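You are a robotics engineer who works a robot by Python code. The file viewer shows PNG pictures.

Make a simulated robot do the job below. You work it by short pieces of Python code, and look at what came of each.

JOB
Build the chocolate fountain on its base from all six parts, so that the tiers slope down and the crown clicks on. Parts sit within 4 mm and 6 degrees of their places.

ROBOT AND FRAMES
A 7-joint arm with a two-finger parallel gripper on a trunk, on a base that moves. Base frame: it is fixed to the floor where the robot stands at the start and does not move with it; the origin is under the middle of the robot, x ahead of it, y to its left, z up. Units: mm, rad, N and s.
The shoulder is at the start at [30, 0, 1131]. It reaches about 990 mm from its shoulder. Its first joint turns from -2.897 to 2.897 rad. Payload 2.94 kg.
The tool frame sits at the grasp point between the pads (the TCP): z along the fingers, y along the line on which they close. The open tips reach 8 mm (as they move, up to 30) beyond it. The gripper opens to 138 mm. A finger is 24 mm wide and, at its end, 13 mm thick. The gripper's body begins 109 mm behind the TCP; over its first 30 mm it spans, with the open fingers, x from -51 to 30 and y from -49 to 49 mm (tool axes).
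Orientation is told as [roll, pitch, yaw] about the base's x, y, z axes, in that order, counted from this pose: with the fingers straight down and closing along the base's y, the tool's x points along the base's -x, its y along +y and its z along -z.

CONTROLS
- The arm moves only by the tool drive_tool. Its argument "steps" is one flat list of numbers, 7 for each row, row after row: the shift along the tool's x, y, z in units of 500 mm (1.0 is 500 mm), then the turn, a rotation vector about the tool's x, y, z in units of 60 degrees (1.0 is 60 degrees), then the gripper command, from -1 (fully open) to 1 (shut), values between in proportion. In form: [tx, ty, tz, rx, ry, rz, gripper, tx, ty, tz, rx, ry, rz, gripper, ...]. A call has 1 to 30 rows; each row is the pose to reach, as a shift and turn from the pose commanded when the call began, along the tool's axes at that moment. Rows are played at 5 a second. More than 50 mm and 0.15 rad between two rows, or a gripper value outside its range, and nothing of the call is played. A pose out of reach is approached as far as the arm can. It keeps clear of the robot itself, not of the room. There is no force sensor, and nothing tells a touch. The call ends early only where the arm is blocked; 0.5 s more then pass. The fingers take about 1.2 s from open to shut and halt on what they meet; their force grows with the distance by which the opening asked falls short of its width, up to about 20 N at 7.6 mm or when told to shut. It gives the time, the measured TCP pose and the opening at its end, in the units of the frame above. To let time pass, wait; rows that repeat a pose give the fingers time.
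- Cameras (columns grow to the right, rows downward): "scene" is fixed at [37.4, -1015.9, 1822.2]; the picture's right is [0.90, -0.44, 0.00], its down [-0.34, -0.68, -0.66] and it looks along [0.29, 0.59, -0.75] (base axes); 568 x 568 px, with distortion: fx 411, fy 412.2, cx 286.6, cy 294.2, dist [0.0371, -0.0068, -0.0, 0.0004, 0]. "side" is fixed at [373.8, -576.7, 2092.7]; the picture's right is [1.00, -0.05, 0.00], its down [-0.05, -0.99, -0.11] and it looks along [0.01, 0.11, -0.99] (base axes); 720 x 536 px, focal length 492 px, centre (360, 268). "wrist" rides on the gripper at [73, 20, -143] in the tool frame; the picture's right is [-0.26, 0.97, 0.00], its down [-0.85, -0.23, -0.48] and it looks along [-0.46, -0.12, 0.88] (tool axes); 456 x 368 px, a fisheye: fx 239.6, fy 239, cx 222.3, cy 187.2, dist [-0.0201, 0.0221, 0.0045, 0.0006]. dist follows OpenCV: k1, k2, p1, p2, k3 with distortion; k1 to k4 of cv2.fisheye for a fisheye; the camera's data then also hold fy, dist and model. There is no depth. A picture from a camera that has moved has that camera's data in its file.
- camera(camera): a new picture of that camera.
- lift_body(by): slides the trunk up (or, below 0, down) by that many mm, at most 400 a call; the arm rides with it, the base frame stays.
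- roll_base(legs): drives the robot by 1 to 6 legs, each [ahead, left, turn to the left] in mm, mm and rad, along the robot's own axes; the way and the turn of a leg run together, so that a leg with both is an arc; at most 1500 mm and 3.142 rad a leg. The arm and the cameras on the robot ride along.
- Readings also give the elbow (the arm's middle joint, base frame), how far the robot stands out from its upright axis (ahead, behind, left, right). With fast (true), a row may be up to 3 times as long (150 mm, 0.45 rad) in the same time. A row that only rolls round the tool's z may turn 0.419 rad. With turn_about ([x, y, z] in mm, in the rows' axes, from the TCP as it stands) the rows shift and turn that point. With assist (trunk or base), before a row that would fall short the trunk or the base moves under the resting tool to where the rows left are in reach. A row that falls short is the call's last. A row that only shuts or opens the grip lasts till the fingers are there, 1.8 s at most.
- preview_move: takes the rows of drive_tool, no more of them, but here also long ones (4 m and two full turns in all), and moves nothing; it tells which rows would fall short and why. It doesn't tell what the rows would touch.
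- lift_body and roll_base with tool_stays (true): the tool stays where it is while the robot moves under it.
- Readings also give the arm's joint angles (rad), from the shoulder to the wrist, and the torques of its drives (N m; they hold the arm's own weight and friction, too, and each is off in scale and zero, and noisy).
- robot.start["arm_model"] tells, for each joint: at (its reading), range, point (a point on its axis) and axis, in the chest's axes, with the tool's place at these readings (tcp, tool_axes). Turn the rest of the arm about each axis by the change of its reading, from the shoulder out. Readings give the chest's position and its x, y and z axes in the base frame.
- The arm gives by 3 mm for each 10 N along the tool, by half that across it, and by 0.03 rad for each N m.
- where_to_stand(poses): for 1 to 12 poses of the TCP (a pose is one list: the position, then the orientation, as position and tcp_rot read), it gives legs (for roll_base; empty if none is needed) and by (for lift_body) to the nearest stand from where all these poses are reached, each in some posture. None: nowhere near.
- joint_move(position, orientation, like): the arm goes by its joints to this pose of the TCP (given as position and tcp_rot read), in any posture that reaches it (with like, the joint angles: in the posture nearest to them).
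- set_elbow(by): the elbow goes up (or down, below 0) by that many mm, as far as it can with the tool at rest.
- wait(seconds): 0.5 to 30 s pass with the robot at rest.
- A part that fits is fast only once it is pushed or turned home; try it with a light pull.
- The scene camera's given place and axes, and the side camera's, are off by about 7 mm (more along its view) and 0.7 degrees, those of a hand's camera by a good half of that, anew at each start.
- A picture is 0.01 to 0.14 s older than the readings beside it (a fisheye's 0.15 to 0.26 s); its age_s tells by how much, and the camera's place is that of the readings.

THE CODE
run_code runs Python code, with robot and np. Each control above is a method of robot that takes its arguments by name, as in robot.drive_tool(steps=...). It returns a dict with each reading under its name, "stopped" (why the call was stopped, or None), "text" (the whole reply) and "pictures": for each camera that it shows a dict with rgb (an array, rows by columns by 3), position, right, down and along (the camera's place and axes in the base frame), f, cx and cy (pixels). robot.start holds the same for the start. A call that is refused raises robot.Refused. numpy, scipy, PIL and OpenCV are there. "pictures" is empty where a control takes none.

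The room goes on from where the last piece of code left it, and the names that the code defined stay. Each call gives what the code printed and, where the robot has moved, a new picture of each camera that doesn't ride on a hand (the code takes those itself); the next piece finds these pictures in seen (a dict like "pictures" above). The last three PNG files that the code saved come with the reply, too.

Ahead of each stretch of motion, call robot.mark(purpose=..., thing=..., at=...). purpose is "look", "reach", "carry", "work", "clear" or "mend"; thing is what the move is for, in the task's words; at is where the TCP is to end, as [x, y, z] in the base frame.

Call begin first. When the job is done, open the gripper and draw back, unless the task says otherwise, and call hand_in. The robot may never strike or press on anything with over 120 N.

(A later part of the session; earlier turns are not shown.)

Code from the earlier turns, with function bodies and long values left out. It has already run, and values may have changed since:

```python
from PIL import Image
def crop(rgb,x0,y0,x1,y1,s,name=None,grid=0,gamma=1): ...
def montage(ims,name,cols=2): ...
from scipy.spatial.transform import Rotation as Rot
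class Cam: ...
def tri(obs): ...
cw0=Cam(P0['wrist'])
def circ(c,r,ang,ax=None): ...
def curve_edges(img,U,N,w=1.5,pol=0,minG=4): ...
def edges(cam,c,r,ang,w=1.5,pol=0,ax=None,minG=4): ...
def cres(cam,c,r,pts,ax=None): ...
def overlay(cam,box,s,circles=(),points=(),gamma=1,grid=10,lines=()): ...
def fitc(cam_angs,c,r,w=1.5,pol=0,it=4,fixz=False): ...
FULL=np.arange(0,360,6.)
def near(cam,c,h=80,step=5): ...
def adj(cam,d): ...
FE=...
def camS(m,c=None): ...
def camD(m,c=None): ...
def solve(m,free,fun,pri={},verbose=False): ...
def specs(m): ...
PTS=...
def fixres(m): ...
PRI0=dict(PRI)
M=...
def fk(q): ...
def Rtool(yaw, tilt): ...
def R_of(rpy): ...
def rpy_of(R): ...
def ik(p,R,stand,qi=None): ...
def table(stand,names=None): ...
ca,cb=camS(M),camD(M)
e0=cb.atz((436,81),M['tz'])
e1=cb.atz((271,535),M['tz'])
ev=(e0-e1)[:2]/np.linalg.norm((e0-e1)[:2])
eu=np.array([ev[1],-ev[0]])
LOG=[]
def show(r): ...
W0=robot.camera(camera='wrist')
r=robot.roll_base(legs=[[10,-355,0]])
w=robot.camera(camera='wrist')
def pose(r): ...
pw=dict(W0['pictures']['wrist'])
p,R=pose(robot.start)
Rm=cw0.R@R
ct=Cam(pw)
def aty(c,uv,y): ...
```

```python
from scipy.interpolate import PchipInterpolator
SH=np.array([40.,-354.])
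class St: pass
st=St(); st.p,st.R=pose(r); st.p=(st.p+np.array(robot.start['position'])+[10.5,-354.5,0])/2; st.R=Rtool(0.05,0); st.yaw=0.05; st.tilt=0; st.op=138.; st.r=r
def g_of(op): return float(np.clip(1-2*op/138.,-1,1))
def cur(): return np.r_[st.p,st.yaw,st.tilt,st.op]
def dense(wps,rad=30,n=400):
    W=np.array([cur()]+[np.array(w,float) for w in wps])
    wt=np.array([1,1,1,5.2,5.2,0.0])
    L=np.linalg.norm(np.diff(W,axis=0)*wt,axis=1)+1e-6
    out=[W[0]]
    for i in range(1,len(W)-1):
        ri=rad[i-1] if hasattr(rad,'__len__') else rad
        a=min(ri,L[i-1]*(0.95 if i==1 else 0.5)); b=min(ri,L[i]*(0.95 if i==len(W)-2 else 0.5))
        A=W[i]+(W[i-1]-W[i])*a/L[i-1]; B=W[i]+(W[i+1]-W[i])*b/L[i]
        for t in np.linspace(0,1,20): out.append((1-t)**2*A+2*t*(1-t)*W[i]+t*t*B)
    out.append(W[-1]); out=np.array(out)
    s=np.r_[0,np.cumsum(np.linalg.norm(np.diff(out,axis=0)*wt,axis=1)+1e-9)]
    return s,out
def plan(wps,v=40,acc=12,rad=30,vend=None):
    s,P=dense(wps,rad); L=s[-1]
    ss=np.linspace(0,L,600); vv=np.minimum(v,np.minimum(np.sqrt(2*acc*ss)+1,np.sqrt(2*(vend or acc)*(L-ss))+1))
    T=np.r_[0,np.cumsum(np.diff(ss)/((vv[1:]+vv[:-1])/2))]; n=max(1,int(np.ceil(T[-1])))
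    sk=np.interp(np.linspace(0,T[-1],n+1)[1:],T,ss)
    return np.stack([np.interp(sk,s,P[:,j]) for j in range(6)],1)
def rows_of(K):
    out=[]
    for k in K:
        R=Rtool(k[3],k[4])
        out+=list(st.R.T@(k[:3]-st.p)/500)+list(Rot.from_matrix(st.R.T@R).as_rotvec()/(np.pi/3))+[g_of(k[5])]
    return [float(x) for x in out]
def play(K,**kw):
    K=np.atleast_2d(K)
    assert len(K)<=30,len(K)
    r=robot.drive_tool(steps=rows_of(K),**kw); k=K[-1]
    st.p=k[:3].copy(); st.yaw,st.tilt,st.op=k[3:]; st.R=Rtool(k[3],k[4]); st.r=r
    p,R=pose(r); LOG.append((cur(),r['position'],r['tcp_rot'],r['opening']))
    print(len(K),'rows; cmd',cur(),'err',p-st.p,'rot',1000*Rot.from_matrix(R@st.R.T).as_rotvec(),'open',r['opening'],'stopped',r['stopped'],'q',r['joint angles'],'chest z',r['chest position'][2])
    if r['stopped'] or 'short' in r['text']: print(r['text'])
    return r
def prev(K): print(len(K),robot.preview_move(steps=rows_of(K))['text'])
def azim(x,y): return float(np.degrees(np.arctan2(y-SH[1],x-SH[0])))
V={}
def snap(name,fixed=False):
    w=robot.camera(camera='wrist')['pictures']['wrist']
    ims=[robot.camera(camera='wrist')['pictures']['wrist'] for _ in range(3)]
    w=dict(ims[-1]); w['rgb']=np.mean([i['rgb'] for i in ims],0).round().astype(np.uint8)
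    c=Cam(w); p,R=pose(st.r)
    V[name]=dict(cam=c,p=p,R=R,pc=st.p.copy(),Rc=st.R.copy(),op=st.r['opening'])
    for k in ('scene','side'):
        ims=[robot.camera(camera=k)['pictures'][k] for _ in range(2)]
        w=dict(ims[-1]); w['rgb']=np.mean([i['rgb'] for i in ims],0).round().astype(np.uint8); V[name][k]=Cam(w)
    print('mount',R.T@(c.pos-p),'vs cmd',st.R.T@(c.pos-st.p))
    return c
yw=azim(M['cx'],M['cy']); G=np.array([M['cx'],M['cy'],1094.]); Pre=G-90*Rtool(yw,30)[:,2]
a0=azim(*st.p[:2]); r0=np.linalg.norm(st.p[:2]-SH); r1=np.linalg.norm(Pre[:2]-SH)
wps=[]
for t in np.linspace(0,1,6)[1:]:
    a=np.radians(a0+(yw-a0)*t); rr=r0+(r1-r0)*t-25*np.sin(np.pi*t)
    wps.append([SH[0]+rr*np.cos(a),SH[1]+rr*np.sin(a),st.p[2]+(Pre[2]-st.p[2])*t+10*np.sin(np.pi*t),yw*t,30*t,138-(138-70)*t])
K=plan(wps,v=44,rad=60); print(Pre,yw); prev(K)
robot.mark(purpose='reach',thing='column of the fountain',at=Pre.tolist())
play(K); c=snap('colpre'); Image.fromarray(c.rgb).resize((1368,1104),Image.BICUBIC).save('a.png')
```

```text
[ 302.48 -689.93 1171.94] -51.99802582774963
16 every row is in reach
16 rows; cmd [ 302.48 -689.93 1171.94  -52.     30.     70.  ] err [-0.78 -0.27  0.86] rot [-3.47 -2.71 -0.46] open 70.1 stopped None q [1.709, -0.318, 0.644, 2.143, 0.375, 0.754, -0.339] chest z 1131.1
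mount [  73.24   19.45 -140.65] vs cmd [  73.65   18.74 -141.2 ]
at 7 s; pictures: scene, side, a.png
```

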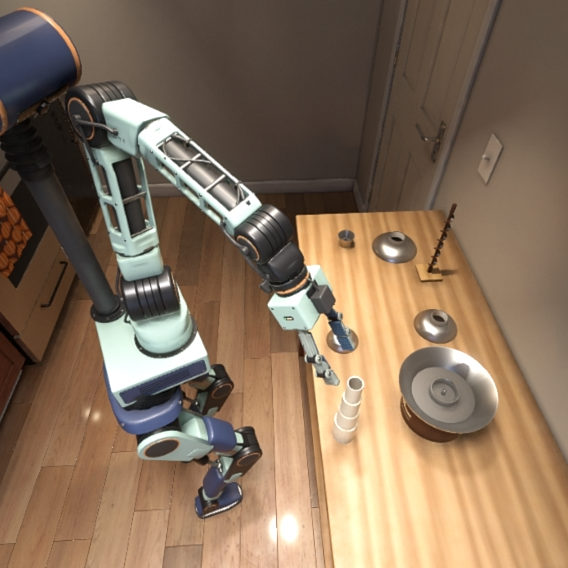

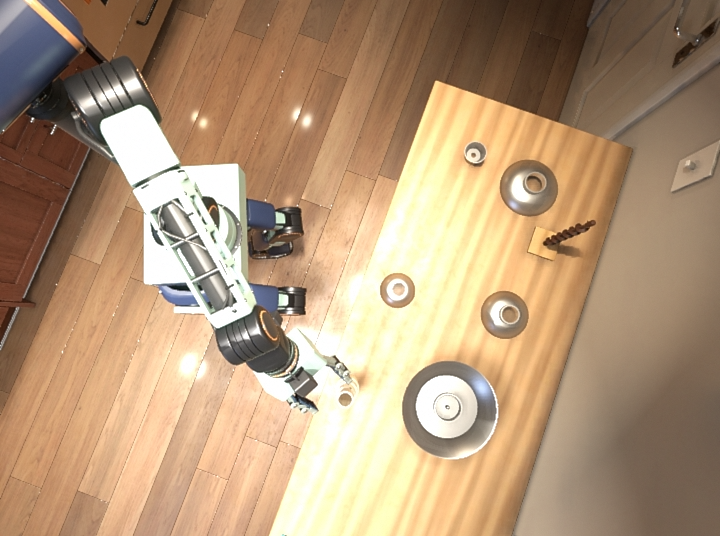

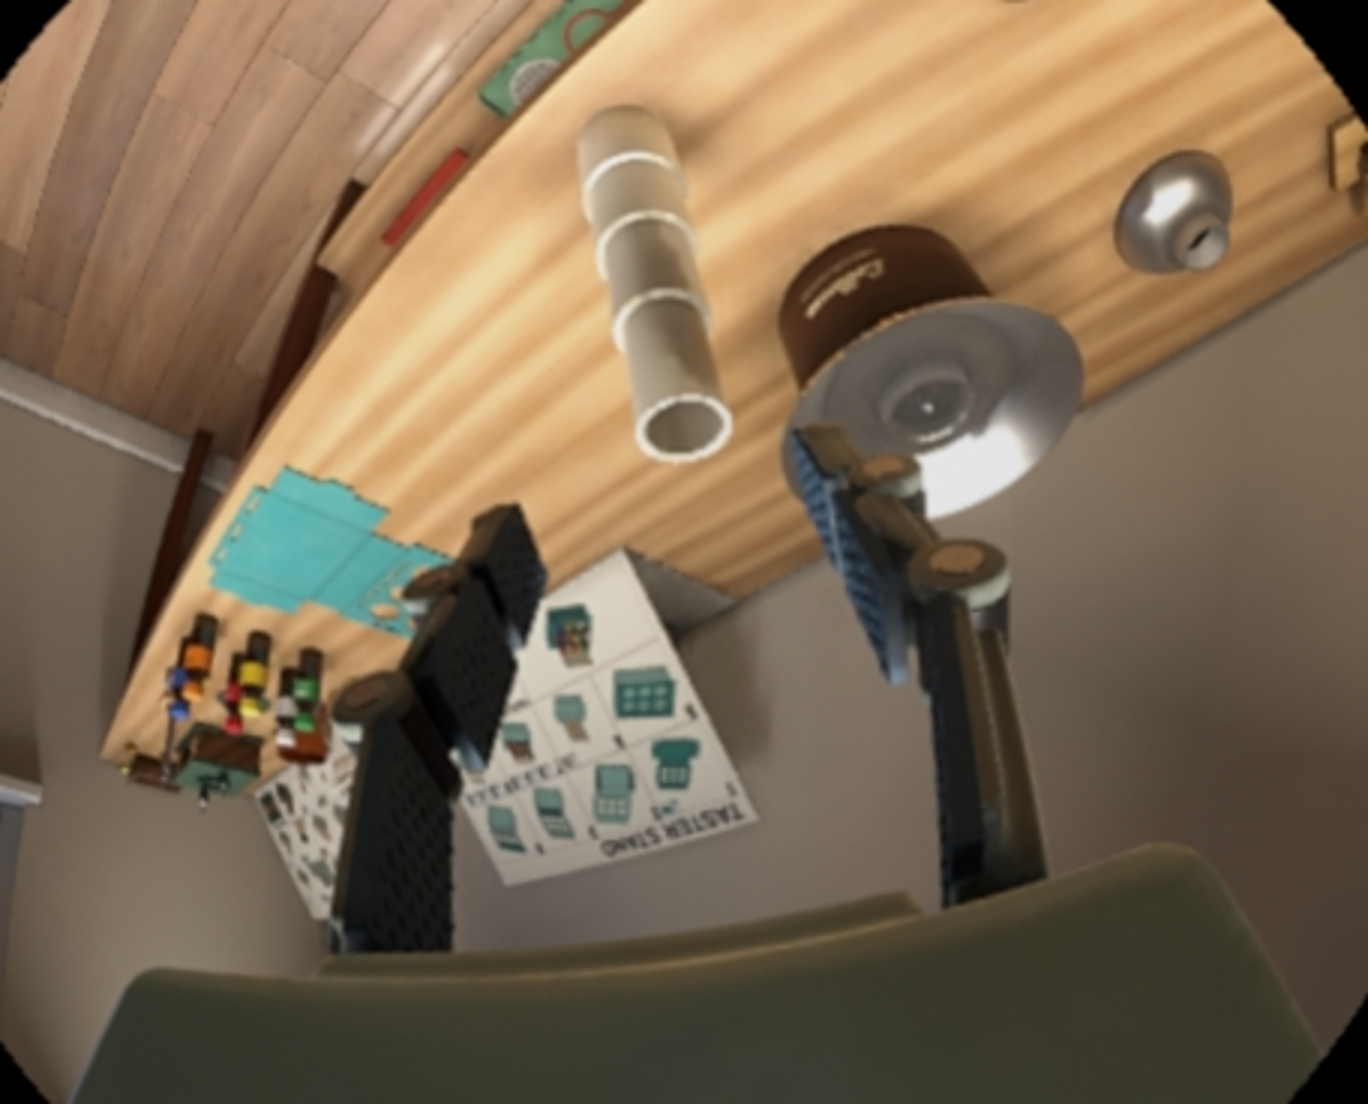

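```python
MP=np.array([72.,19.6,-141.5]); MR=Rot.from_matrix([cw0.R@pose(robot.start)[1],Cam(w['pictures']['wrist']).R@pose(r)[1],V['colpre']['cam'].R@V['colpre']['R']]).mean().as_matrix()
def tcp_est(name):
    v=V[name]; c=v['cam']; R2=c.R.T@MR
    R=Rot.from_matrix([v['R'],R2]).mean().as_matrix(); p2=c.pos-R@MP
    return 0.6*v['p']+0.4*p2,R
def addview(name):
    V[name]['pe'],V[name]['Re']=tcp_est(name)
    for i in range(6): M[f'{name}_{i}']=0.; PRI0[f'{name}_{i}']=(0,0.6 if i<3 else 0.0012)
def tcpW(m,name):
    v=V[name]; d=np.array([m[f'{name}_{i}'] for i in range(6)])
    return v['pe']+d[:3],Rot.from_rotvec(d[3:]).as_matrix()@v['Re']
def camT(m,name):
    c=V[name]['cam'].copy(); c.pos=MP.copy(); c.R=MR
    return adj(c,np.array([m[f'w{i}'] for i in range(6)]))
def camW(m,name):
    c=camT(m,name); p,R=tcpW(m,name); c.pos=p+R@c.pos; c.R=c.R@R.T
    return c
addview('colpre')
c=camW(M,'colpre'); C=[f(M) for f in FE.values()]
Image.fromarray(overlay(c,(180,20,420,185),6,C)).save('a.png')
montage([crop(c.rgb,140,155,195,265,8,grid=10,gamma=0.5),crop(c.rgb,255,130,325,240,8,grid=10,gamma=0.6)],'b.png')
```

```text
at 7 s; pictures: a.png, b.png
```

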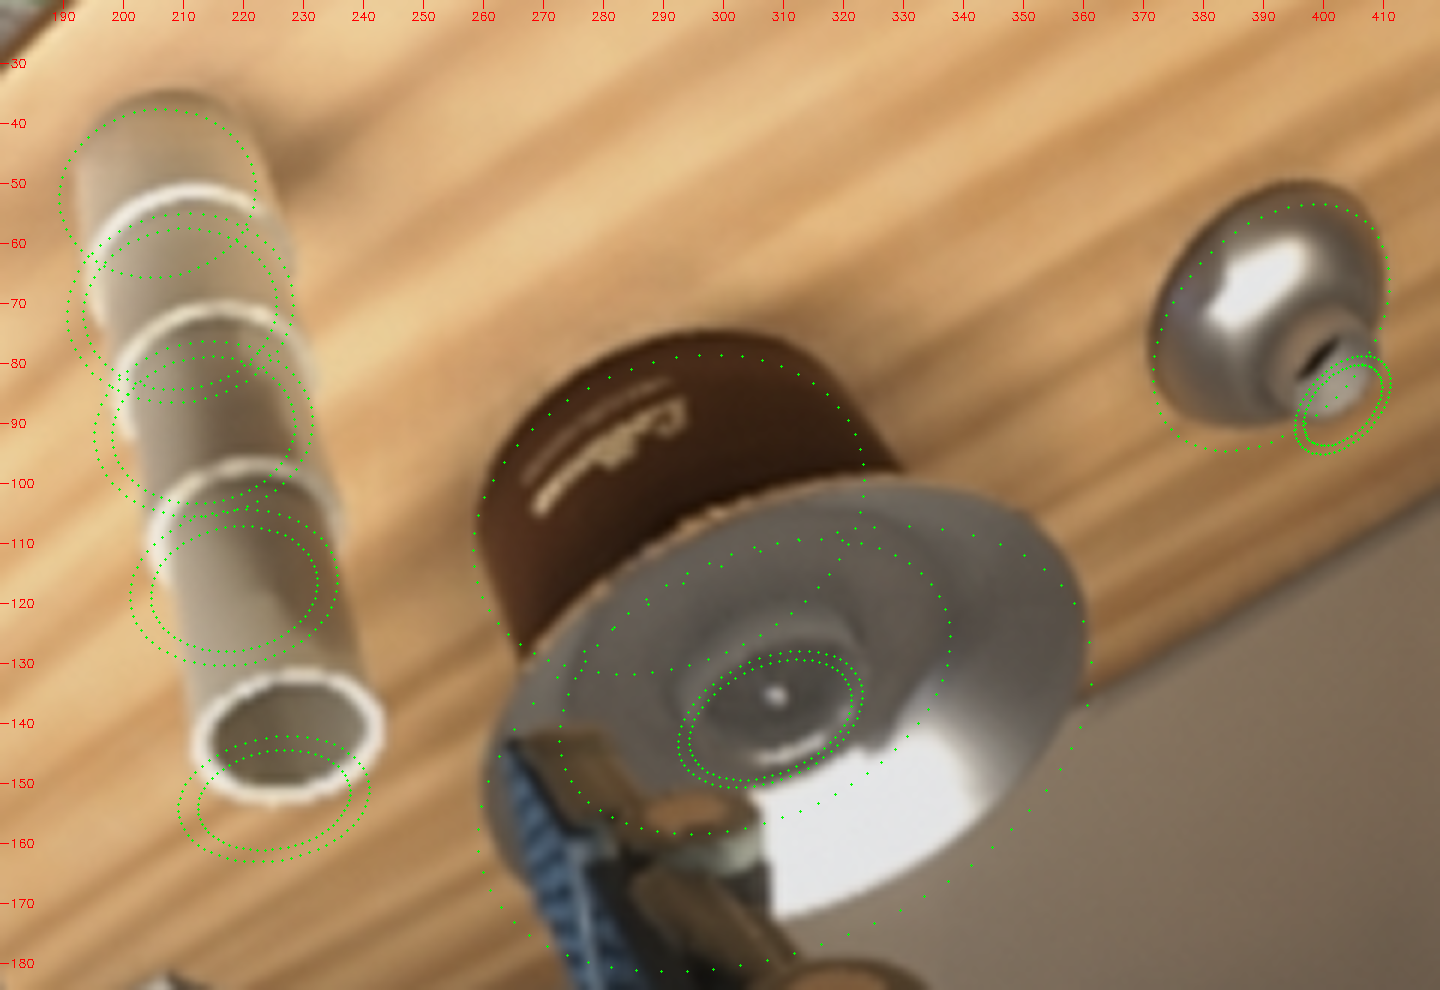

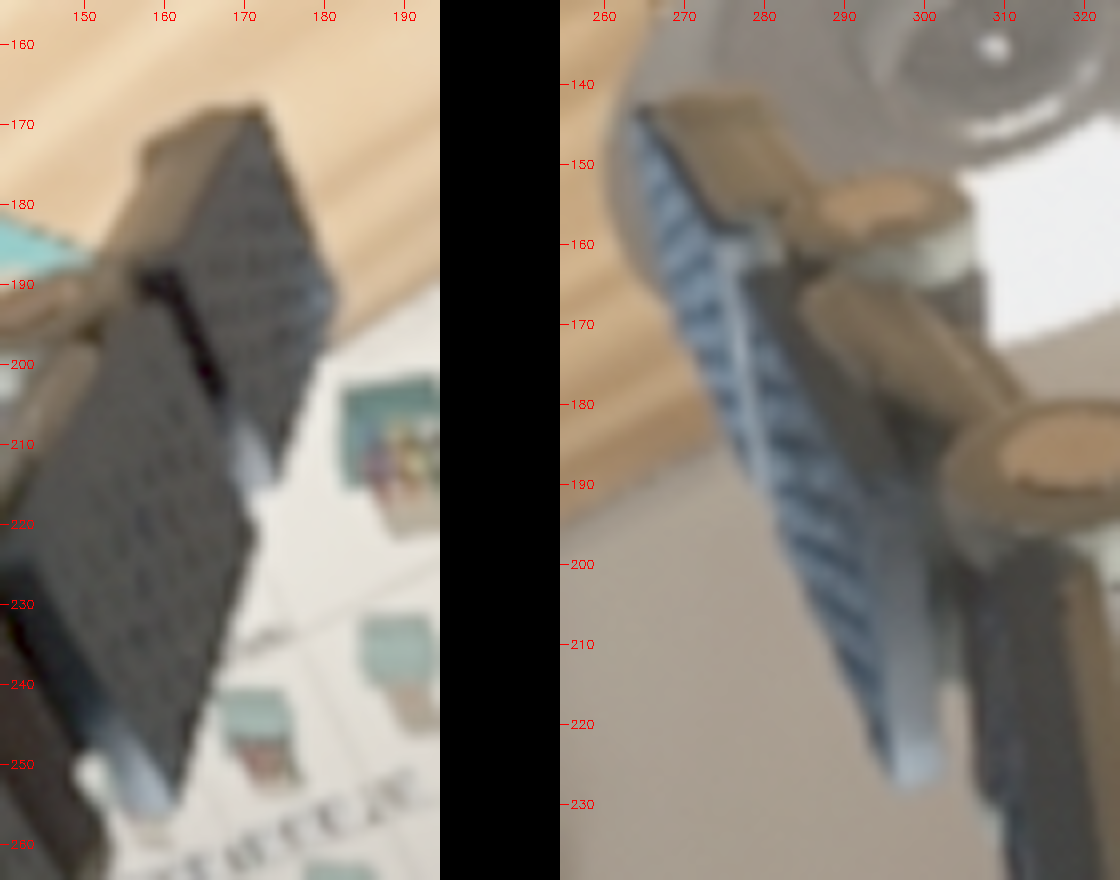

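```python
M.update(ph=11.7,tip138=7.,tip70=27.,dl=36.,pl0=41.,pl1=75.,bgh=104)
PRI0.update(ph=(11.7,0.5),tip138=(7.5,1.2),tip70=(27,5),dl=(36,3),pl0=(41,3),pl1=(75,4),bgh=(104,5),bgi=(28.2,2),bgo=(32,2),pinh=(102,5)); M['pinh']=102
PAD=[]
for uv,sx,sy,z in [((126.5,189.5),1,-1,0),((139.5,215),-1,-1,0),((107,215),1,-1,'dl'),((125,242),-1,-1,'dl'),((104,221),1,-1,'pl0'),((121.5,247),-1,-1,'pl0'),((82,258),1,-1,'pl1'),((103.5,286),-1,-1,'pl1'),
   ((316,142),1,1,0),((318.5,171.5),-1,1,0),((338,160),1,1,'dl'),((339,193),-1,1,'dl'),((342,163),1,1,'pl0'),((343.5,199.5),-1,1,'pl0'),((375.5,194),1,1,'pl1')]: PAD.append((uv,sx,sy*69,'tip138',z))
for uv,sx,sy,z in [((172,167.5),1,-1,0),((181.5,191.5),-1,-1,0),((161.5,188),1,-1,'dl'),((174,215),-1,-1,'dl'),((161.5,256),-1,-1,'pl1'),((264,143),1,1,0),((275,159),1,1,'dl'),((295.5,226.5),-1,1,'pl1'),((292.5,190),1,1,'pl1')]: PAD.append((uv,sx,sy*35,'tip70',z))
def padres(m):
    c=camT(m,'colpre')
    X=np.array([(sx*m['ph'],y,m[t]-(m[z] if z else 0)) for uv,sx,y,t,z in PAD])
    return ((c.proj(X)-np.array([p[0] for p in PAD]))/1.3).ravel()
WP=[('colpre',(227.5,142),lambda m:FE['cin'](m)[0],0.5),('colpre',(308.7,135.3),lambda m:(m['bx'],m['by'],m['tz']+m['pinh']),1.0),('colpre',(402,82.5),lambda m:FE['t2i'](m)[0],1.0)]
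PTS+=[('s',(444.3,390),lambda m:(m['bx'],m['by'],m['tz']+m['pinh'])),('d',(447.5,407),lambda m:(m['bx'],m['by'],m['tz']+m['pinh']))]
WO=[]
def wres(m):
    cams={n:camW(m,n) for n in set([o[0] for o in WO]+[o[0] for o in WP])}
    r=[cres(cams[n],*FE[f](m)[:2],e,*FE[f](m)[2:])/0.35*min(1,np.sqrt(12/len(e))) for n,f,e in WO if len(e)]
    r+=[(cams[n].proj(f(m))-u)/s for n,u,f,s in WP]
    return np.concatenate(r)
def allres(m): return np.concatenate([fixres(m),padres(m),wres(m)])
def freeall(): return [k for k in M if k in PRI0]
M,sd,s=solve(M,freeall(),allres,PRI0)
def wobs(name,L,w=1.5):
    c=camW(M,name); out=[]
    for f,h,off,pol in L:
        fe=FE[f](M); a=FULL if h>=180 else near(c,fe[0],h,5)+off
        out.append((name,f,edges(c,fe[0],fe[1],a,w,pol,fe[2] if len(fe)>2 else None)))
    return out
LW=[('cin',180,0,1),('cout',180,0,-1),('c0',70,0,0),('c1',80,0,-1),('c2',80,0,-1),('c3',80,0,-1),('c1i',70,0,1),('c2i',70,0,1),('c3i',70,0,1),('bfoot',70,0,1),('brim',75,95,0),('t2rim',80,0,1)]
for w_ in (2.5,1.2):
    WO=wobs('colpre',LW,w_); M,sd,s=solve(M,freeall(),allres,PRI0)
def rep(keys=None): print(' '.join(f'{k}={M[k]:.4g}({sd.get(k,0):.1g})' for k in (keys or sd) if '_' not in k))
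rep(); print(np.std(s.fun),np.std(padres(M)),np.std(wres(M)))
c=camW(M,'colpre'); C=[f(M) for f in FE.values()]
Image.fromarray(overlay(c,(180,20,420,185),6,C,[e for n,f,e in WO])).save('a.png')
```

```text
tz=861.6(3) bx=558.4(2) by=-773.8(2) bfh=88.49(0.9) bfr=69.12(0.4) brh=123(1) brr=104.5(0.6) bgh=104(5) bgi=28.2(2) bgo=32(2) bpr=76.73(0.5) pinh=102.8(2) cx=335.8(1) cy=-725(1) ch=232.6(2) cri=12.72(0.1) cr4=16.2(0.2) cr3=19.67(0.2) cr2=23.27(0.2) cr1=27.32(0.3) ch1=69.68(0.7) ch2=124(1) ch3=178.7(1) t1x=818.4(4) t1y=-256.5(3) t1r=74.31(0.5) t1h=50.86(0.9) t1i=24.5(3) t1o=26.74(0.3) t2x=730.5(3) t2y=-574.7(2) t2r=59.66(0.4) t2h=46.82(1) t2i=19.11(0.2) t2o=23.26(0.3) t3x=468.7(2) t3y=-500.8(1) t3r=44.1(0.3) t3h=42.61(1) t3i=15.14(0.6) t3o=20.73(0.7) kx=679.1(3) ky=-170.1(3) kh=44.06(1) kr=25.31(0.5) kfh=20.99(2) kfr=17.34(0.3) khr=6.11(0.2) kbr=17.29(1) ax=843.9(4) ay=-402.7(2) ah=269.5(2) s0=9.332(2) s1=-2.273(3) s2=-13.13(3) s3=-0.002948(0.001) s4=0.003582(0.001) s5=0.005146(0.004) d0=6.104(3) d1=3.958(2) d2=-3.009(5) d3=-0.005458(0.002) d4=0.006402(0.002) d5=0.00141(0.004) w0=-3.419(0.4) w1=0.4175(0.6) w2=2.556(2) w3=-0.0007258(0.002) w4=0.00497(0.002) w5=0.001796(0.003) ph=11.15(0.2) tip138=6.234(2) tip70=25.01(2) dl=34.01(1) pl0=39.86(1) pl1=72.39(1)
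0.5209478750415575 0.9220948675274089 0.5326415069883661
at 7 s; pictures: a.png
```

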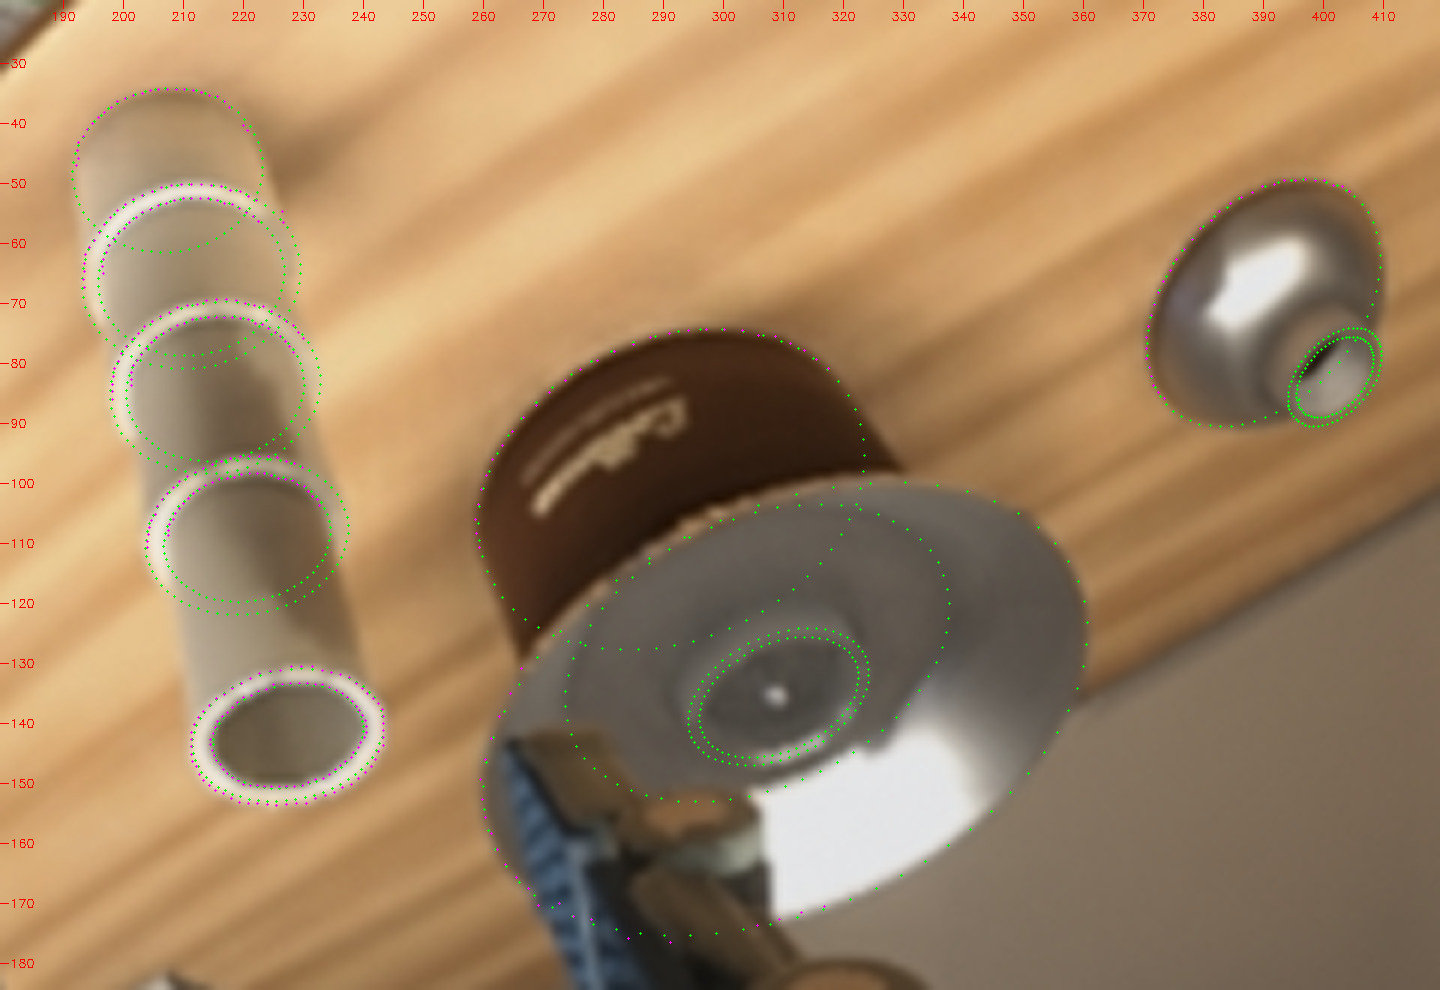

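```python
G=np.array([M['cx'],M['cy'],M['tz']+M['ch']-23])-11*Rtool(yw,30)[:,2]
robot.mark(purpose='reach',thing='column of the fountain',at=G.tolist())
K=plan([np.r_[G,yw,30,56]],v=25,acc=10); play(K); c=snap('colg'); addview('colg')
c=camW(M,'colg'); C=[f(M) for f in FE.values()]
Image.fromarray(overlay(c,(150,0,456,260),4,C)).save('a.png')
```

```text
6 rows; cmd [ 332.38 -720.63 1080.7   -52.     30.     56.  ] err [ 0.12  0.83 -0.3 ] rot [-0.85  0.43  1.04] open 56.7 stopped None q [1.775, -0.024, 0.873, 2.208, 0.031, 0.428, -0.014] chest z 1131.1
mount [  73.68   20.59 -141.47] vs cmd [  74.41   21.13 -141.46]
at 9 s; pictures: scene, side, a.png
```

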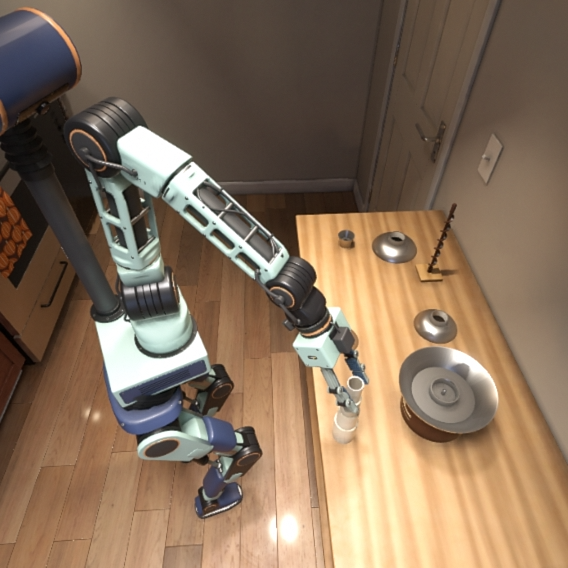

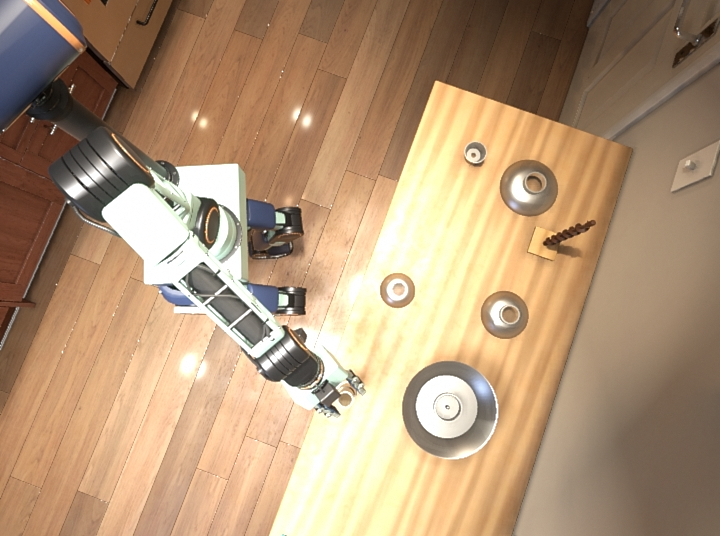

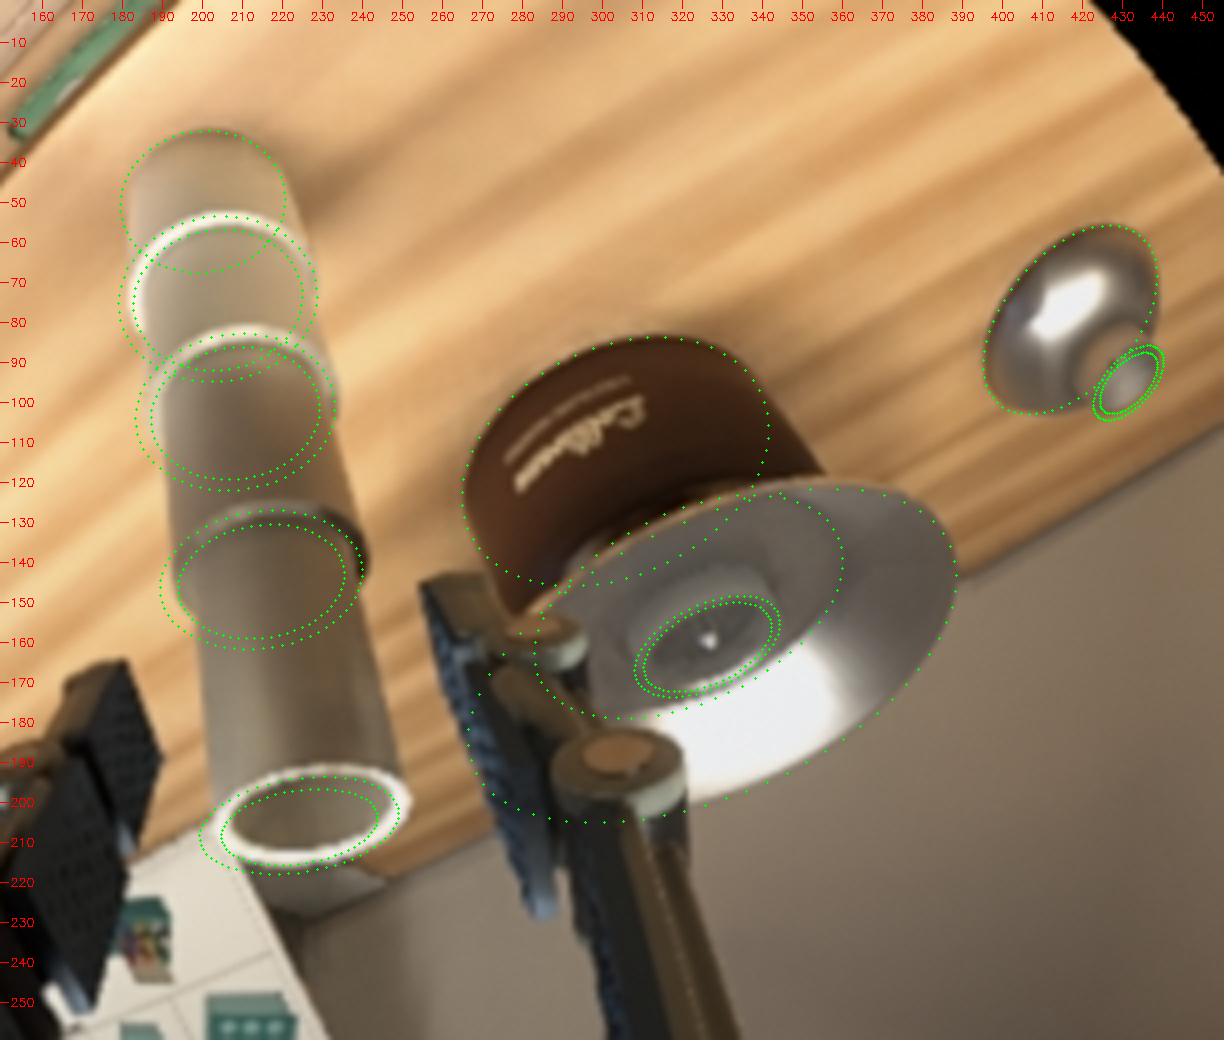

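```python
WP.append(('colg',(227.7,203.2),lambda m:FE['cin'](m)[0],1.0)); WP.append(('colg',(326.7,159.5),lambda m:(m['bx'],m['by'],m['tz']+m['pinh']),1.0))
WO0=list(WO); M,sd,s=solve(M,freeall(),allres,PRI0)
LW2=[('cin',180,0,1),('cout',180,0,-1),('c0',70,0,0),('c1',80,0,-1),('c2',80,0,-1),('c1i',70,0,1),('c2i',70,0,1),('bfoot',70,0,1),('brim',75,95,0),('t2rim',80,0,1)]
for w_ in (2.5,1.2):
    WO=WO0+wobs('colg',LW2,w_); M,sd,s=solve(M,freeall(),allres,PRI0)
rep(); print(np.std(s.fun),np.std(padres(M)),np.std(wres(M)))
for n in ('colpre','colg'): print([round(M[f'{n}_{i}'],4) for i in range(6)])
p,R=tcpW(M,'colg'); print('axis point in tool',R.T@(np.array([M['cx'],M['cy'],M['tz']+M['ch']-23])-p), 'tcp-cmd',p-st.p)
c=camW(M,'colg'); C=[f(M) for f in FE.values()]
Image.fromarray(overlay(c,(150,0,456,260),4,C,[e for n,f,e in WO if n=='colg'])).save('a.png')
```

```text
tz=859(3) bx=560.4(2) by=-773.6(2) bfh=88.73(0.8) bfr=69.4(0.4) brh=123.1(0.8) brr=104.9(0.5) bgh=104(5) bgi=28.2(2) bgo=32(2) bpr=77.09(0.5) pinh=102.7(1) cx=336.6(1) cy=-724.6(1) ch=234(1) cri=12.85(0.1) cr4=16.24(0.1) cr3=19.55(0.2) cr2=23.16(0.2) cr1=27.15(0.2) ch1=69.75(0.6) ch2=124.4(0.9) ch3=179.8(1) t1x=821.4(3) t1y=-253.9(3) t1r=74.67(0.4) t1h=50.99(0.9) t1i=24.5(3) t1o=26.87(0.3) t2x=733.1(3) t2y=-573.5(2) t2r=59.95(0.3) t2h=47.08(1) t2i=19.19(0.2) t2o=23.36(0.2) t3x=470.2(2) t3y=-499.4(1) t3r=44.27(0.3) t3h=42.86(1) t3i=15.19(0.6) t3o=20.81(0.7) kx=681.4(3) ky=-167.2(3) kh=44.24(1) kr=25.42(0.5) kfh=21.12(2) kfr=17.41(0.3) khr=6.138(0.2) kbr=17.36(1) ax=846.9(3) ay=-400.8(2) ah=270.5(2) s0=9.397(2) s1=-3.089(3) s2=-11.61(3) s3=-0.002916(0.001) s4=0.003862(0.001) s5=0.005248(0.003) d0=6.198(3) d1=4.337(2) d2=-0.7714(4) d3=-0.004933(0.002) d4=0.005475(0.002) d5=0.00193(0.003) w0=-3.473(0.4) w1=0.168(0.5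) w2=2.5(2) w3=-0.002139(0.002) w4=0.005782(0.002) w5=0.001136(0.003) ph=11.14(0.2) tip138=6.323(2) tip70=25.13(2) dl=34.04(1) pl0=39.9(1) pl1=72.45(1)
0.5473253077838699 0.9044644298237358 0.5643675965433269
[0.4505, 0.5815, -0.5768, -0.0005, 0.0008, -0.0003]
[-1.2277, -0.6362, 0.9918, 0.0003, -0.0004, 0.0002]
axis point in tool [-0.77  1.21 13.12] tcp-cmd [-1.14  0.94  0.28]
at 9 s; pictures: a.png
```

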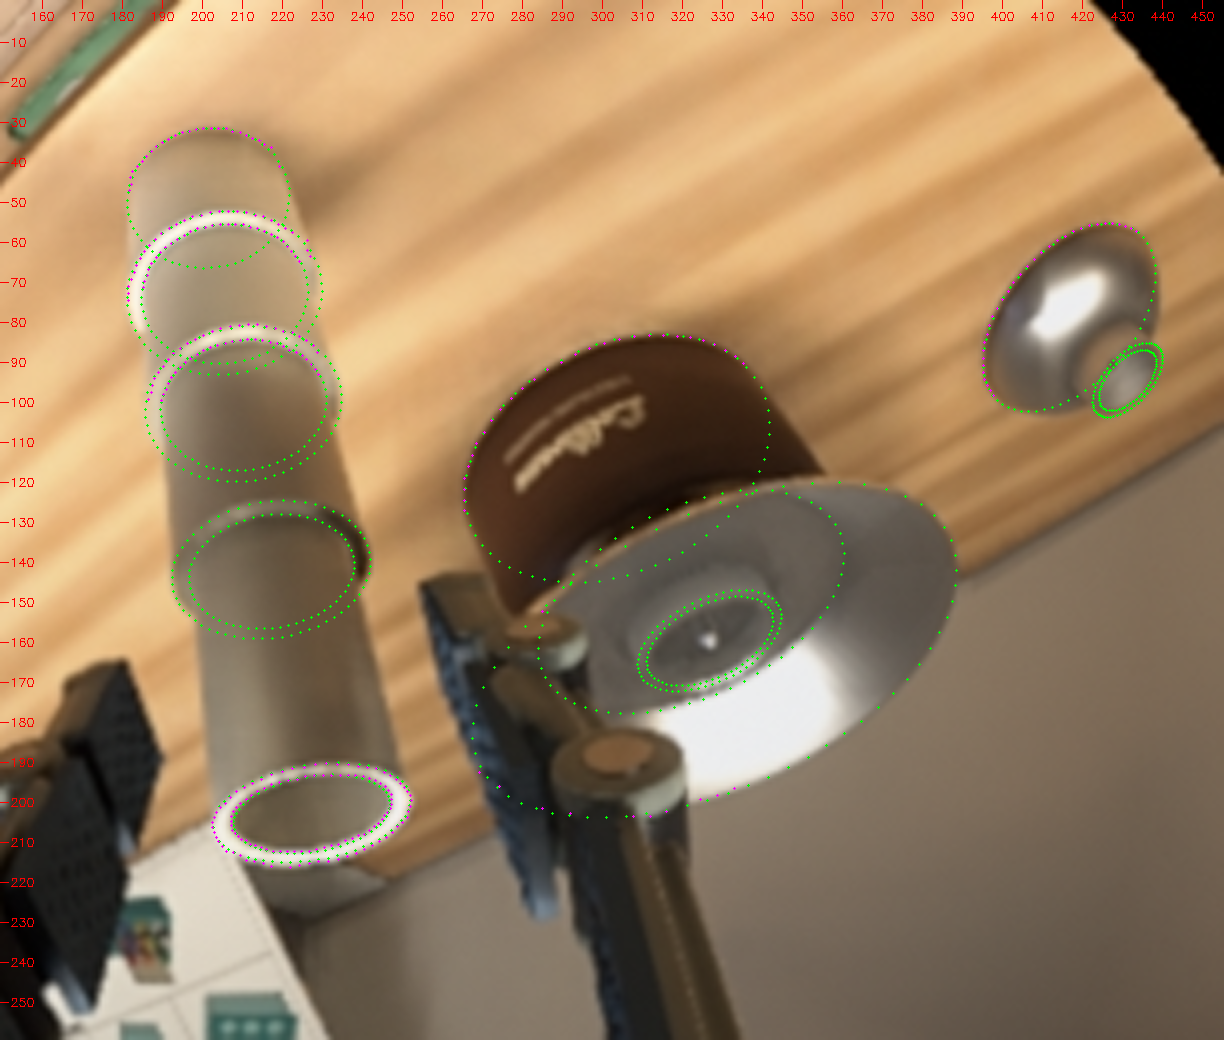

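```python
for k in PRI0:
    if '_' in k and k[-1] in '012': PRI0[k]=(0,0.8)
def addview(name):
    V[name]['pe'],V[name]['Re']=tcp_est(name)
    for i in range(6): M[f'{name}_{i}']=0.; PRI0[f'{name}_{i}']=(0,0.8 if i<3 else 0.0012)
robot.mark(purpose='reach',thing='column of the fountain',at=(st.p+st.R[:,1]*1.0).tolist())
k=cur(); k[:3]+=st.R[:,1]*1.0; k1=k.copy(); k1[5]=42; k2=k.copy(); k2[5]=0
play([k1,k2]); c=snap('colc'); addview('colc')
c=camW(M,'colc'); C=[f(M) for f in FE.values()]
Image.fromarray(overlay(c,(130,0,400,270),4,C)).save('a.png')
```

```text
2 rows; cmd [ 333.17 -720.01 1080.7   -52.     30.      0.  ] err [ 0.83 -0.39  0.2 ] rot [-1.38  1.12 -0.46] open 32.0 stopped None q [1.773, -0.023, 0.874, 2.206, 0.026, 0.426, -0.009] chest z 1131.1
mount [  73.85   18.34 -142.04] vs cmd [  73.1    18.97 -141.74]
at 10 s; pictures: scene, side, a.png
```

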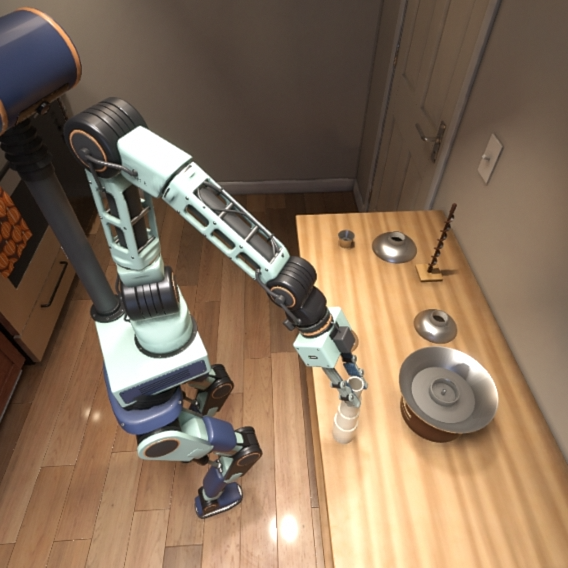

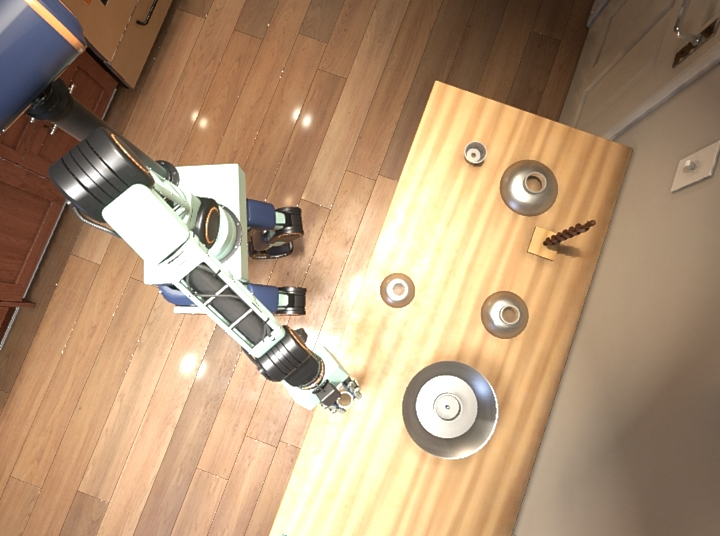

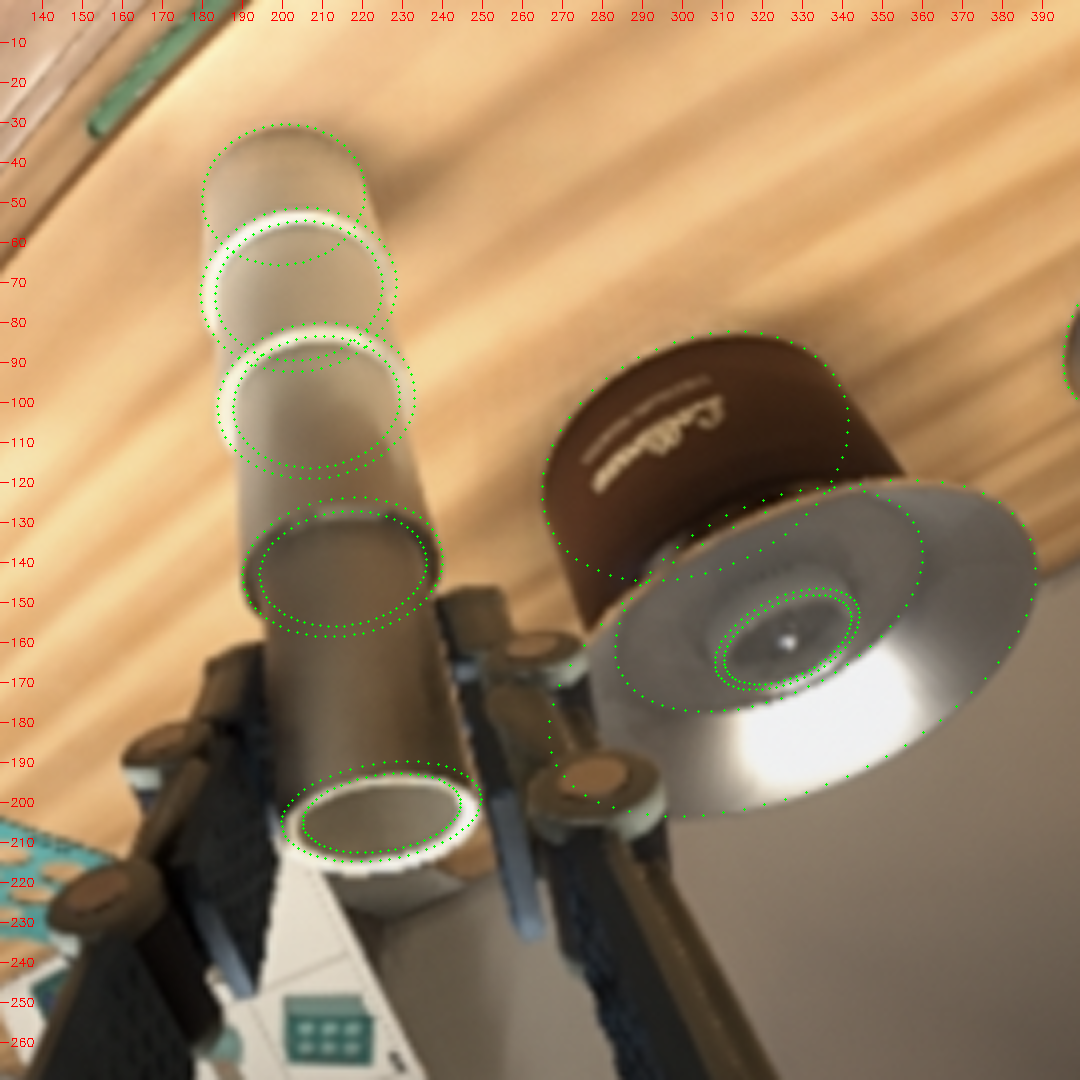

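```python
yb=azim(M['bx'],M['by']); print(yb)
def hd(yaw): return np.array([np.cos(np.radians(yaw)),np.sin(np.radians(yaw)),0])
zc=st.p[2]-M['tz']
T=np.array([M['bx'],M['by'],M['tz']+M['bgh']+17+zc])-7.5*hd(yb)
top=M['tz']+M['brh']+32+zc
wps=[np.r_[st.p[:2],top,yw,30,0],np.r_[T[:2],top,yb,30,0],np.r_[T,yb,30,0]]
K=plan(wps,v=35,acc=9,rad=[60,35],vend=6); prev(K); print(K[:,:3])
robot.mark(purpose='carry',thing='column of the fountain',at=T.tolist())
play(K); c=snap('colov'); addview('colov')
c=camW(M,'colov'); C=[FE[f](M) for f in FE if f[0]=='b']
Image.fromarray(overlay(c,(110,0,330,230),5,C)).save('a.png')
montage([overlay(camS(M,V['colov']['scene']),(400,280,520,440),5,C),overlay(camD(M,V['colov']['side']),(400,340,520,470),5,C)],'b.png')
```

```text
-38.876461046380605
16 every row is in reach
[[ 333.17 -720.01 1087.08]
 [ 333.17 -720.01 1102.43]
 [ 333.17 -720.01 1126.2 ]
 [ 333.17 -720.01 1157.65]
 [ 334.18 -720.24 1190.59]
 [ 346.67 -722.99 1220.18]
 [ 373.88 -729.   1234.47]
 [ 404.67 -735.79 1235.82]
 [ 435.54 -742.61 1235.82]
 [ 466.4  -749.42 1235.82]
 [ 496.82 -756.13 1235.82]
 [ 522.99 -761.91 1235.79]
 [ 543.09 -766.35 1230.43]
 [ 552.59 -768.44 1217.43]
 [ 554.52 -768.87 1206.57]
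 [ 554.61 -768.89 1201.7 ]]
16 rows; cmd [ 554.61 -768.89 1201.7   -38.88   30.      0.  ] err [ 1.09  1.29 11.  ] rot [-14.17 -13.5    1.  ] open 31.6 stopped None q [1.255, 0.534, 0.922, 1.278, -0.597, 1.012, 0.344] chest z 1130.7
mount [  72.35   17.6  -141.36] vs cmd [  69.58   19.37 -149.41]
at 13 s; pictures: scene, side, a.png, b.png
```

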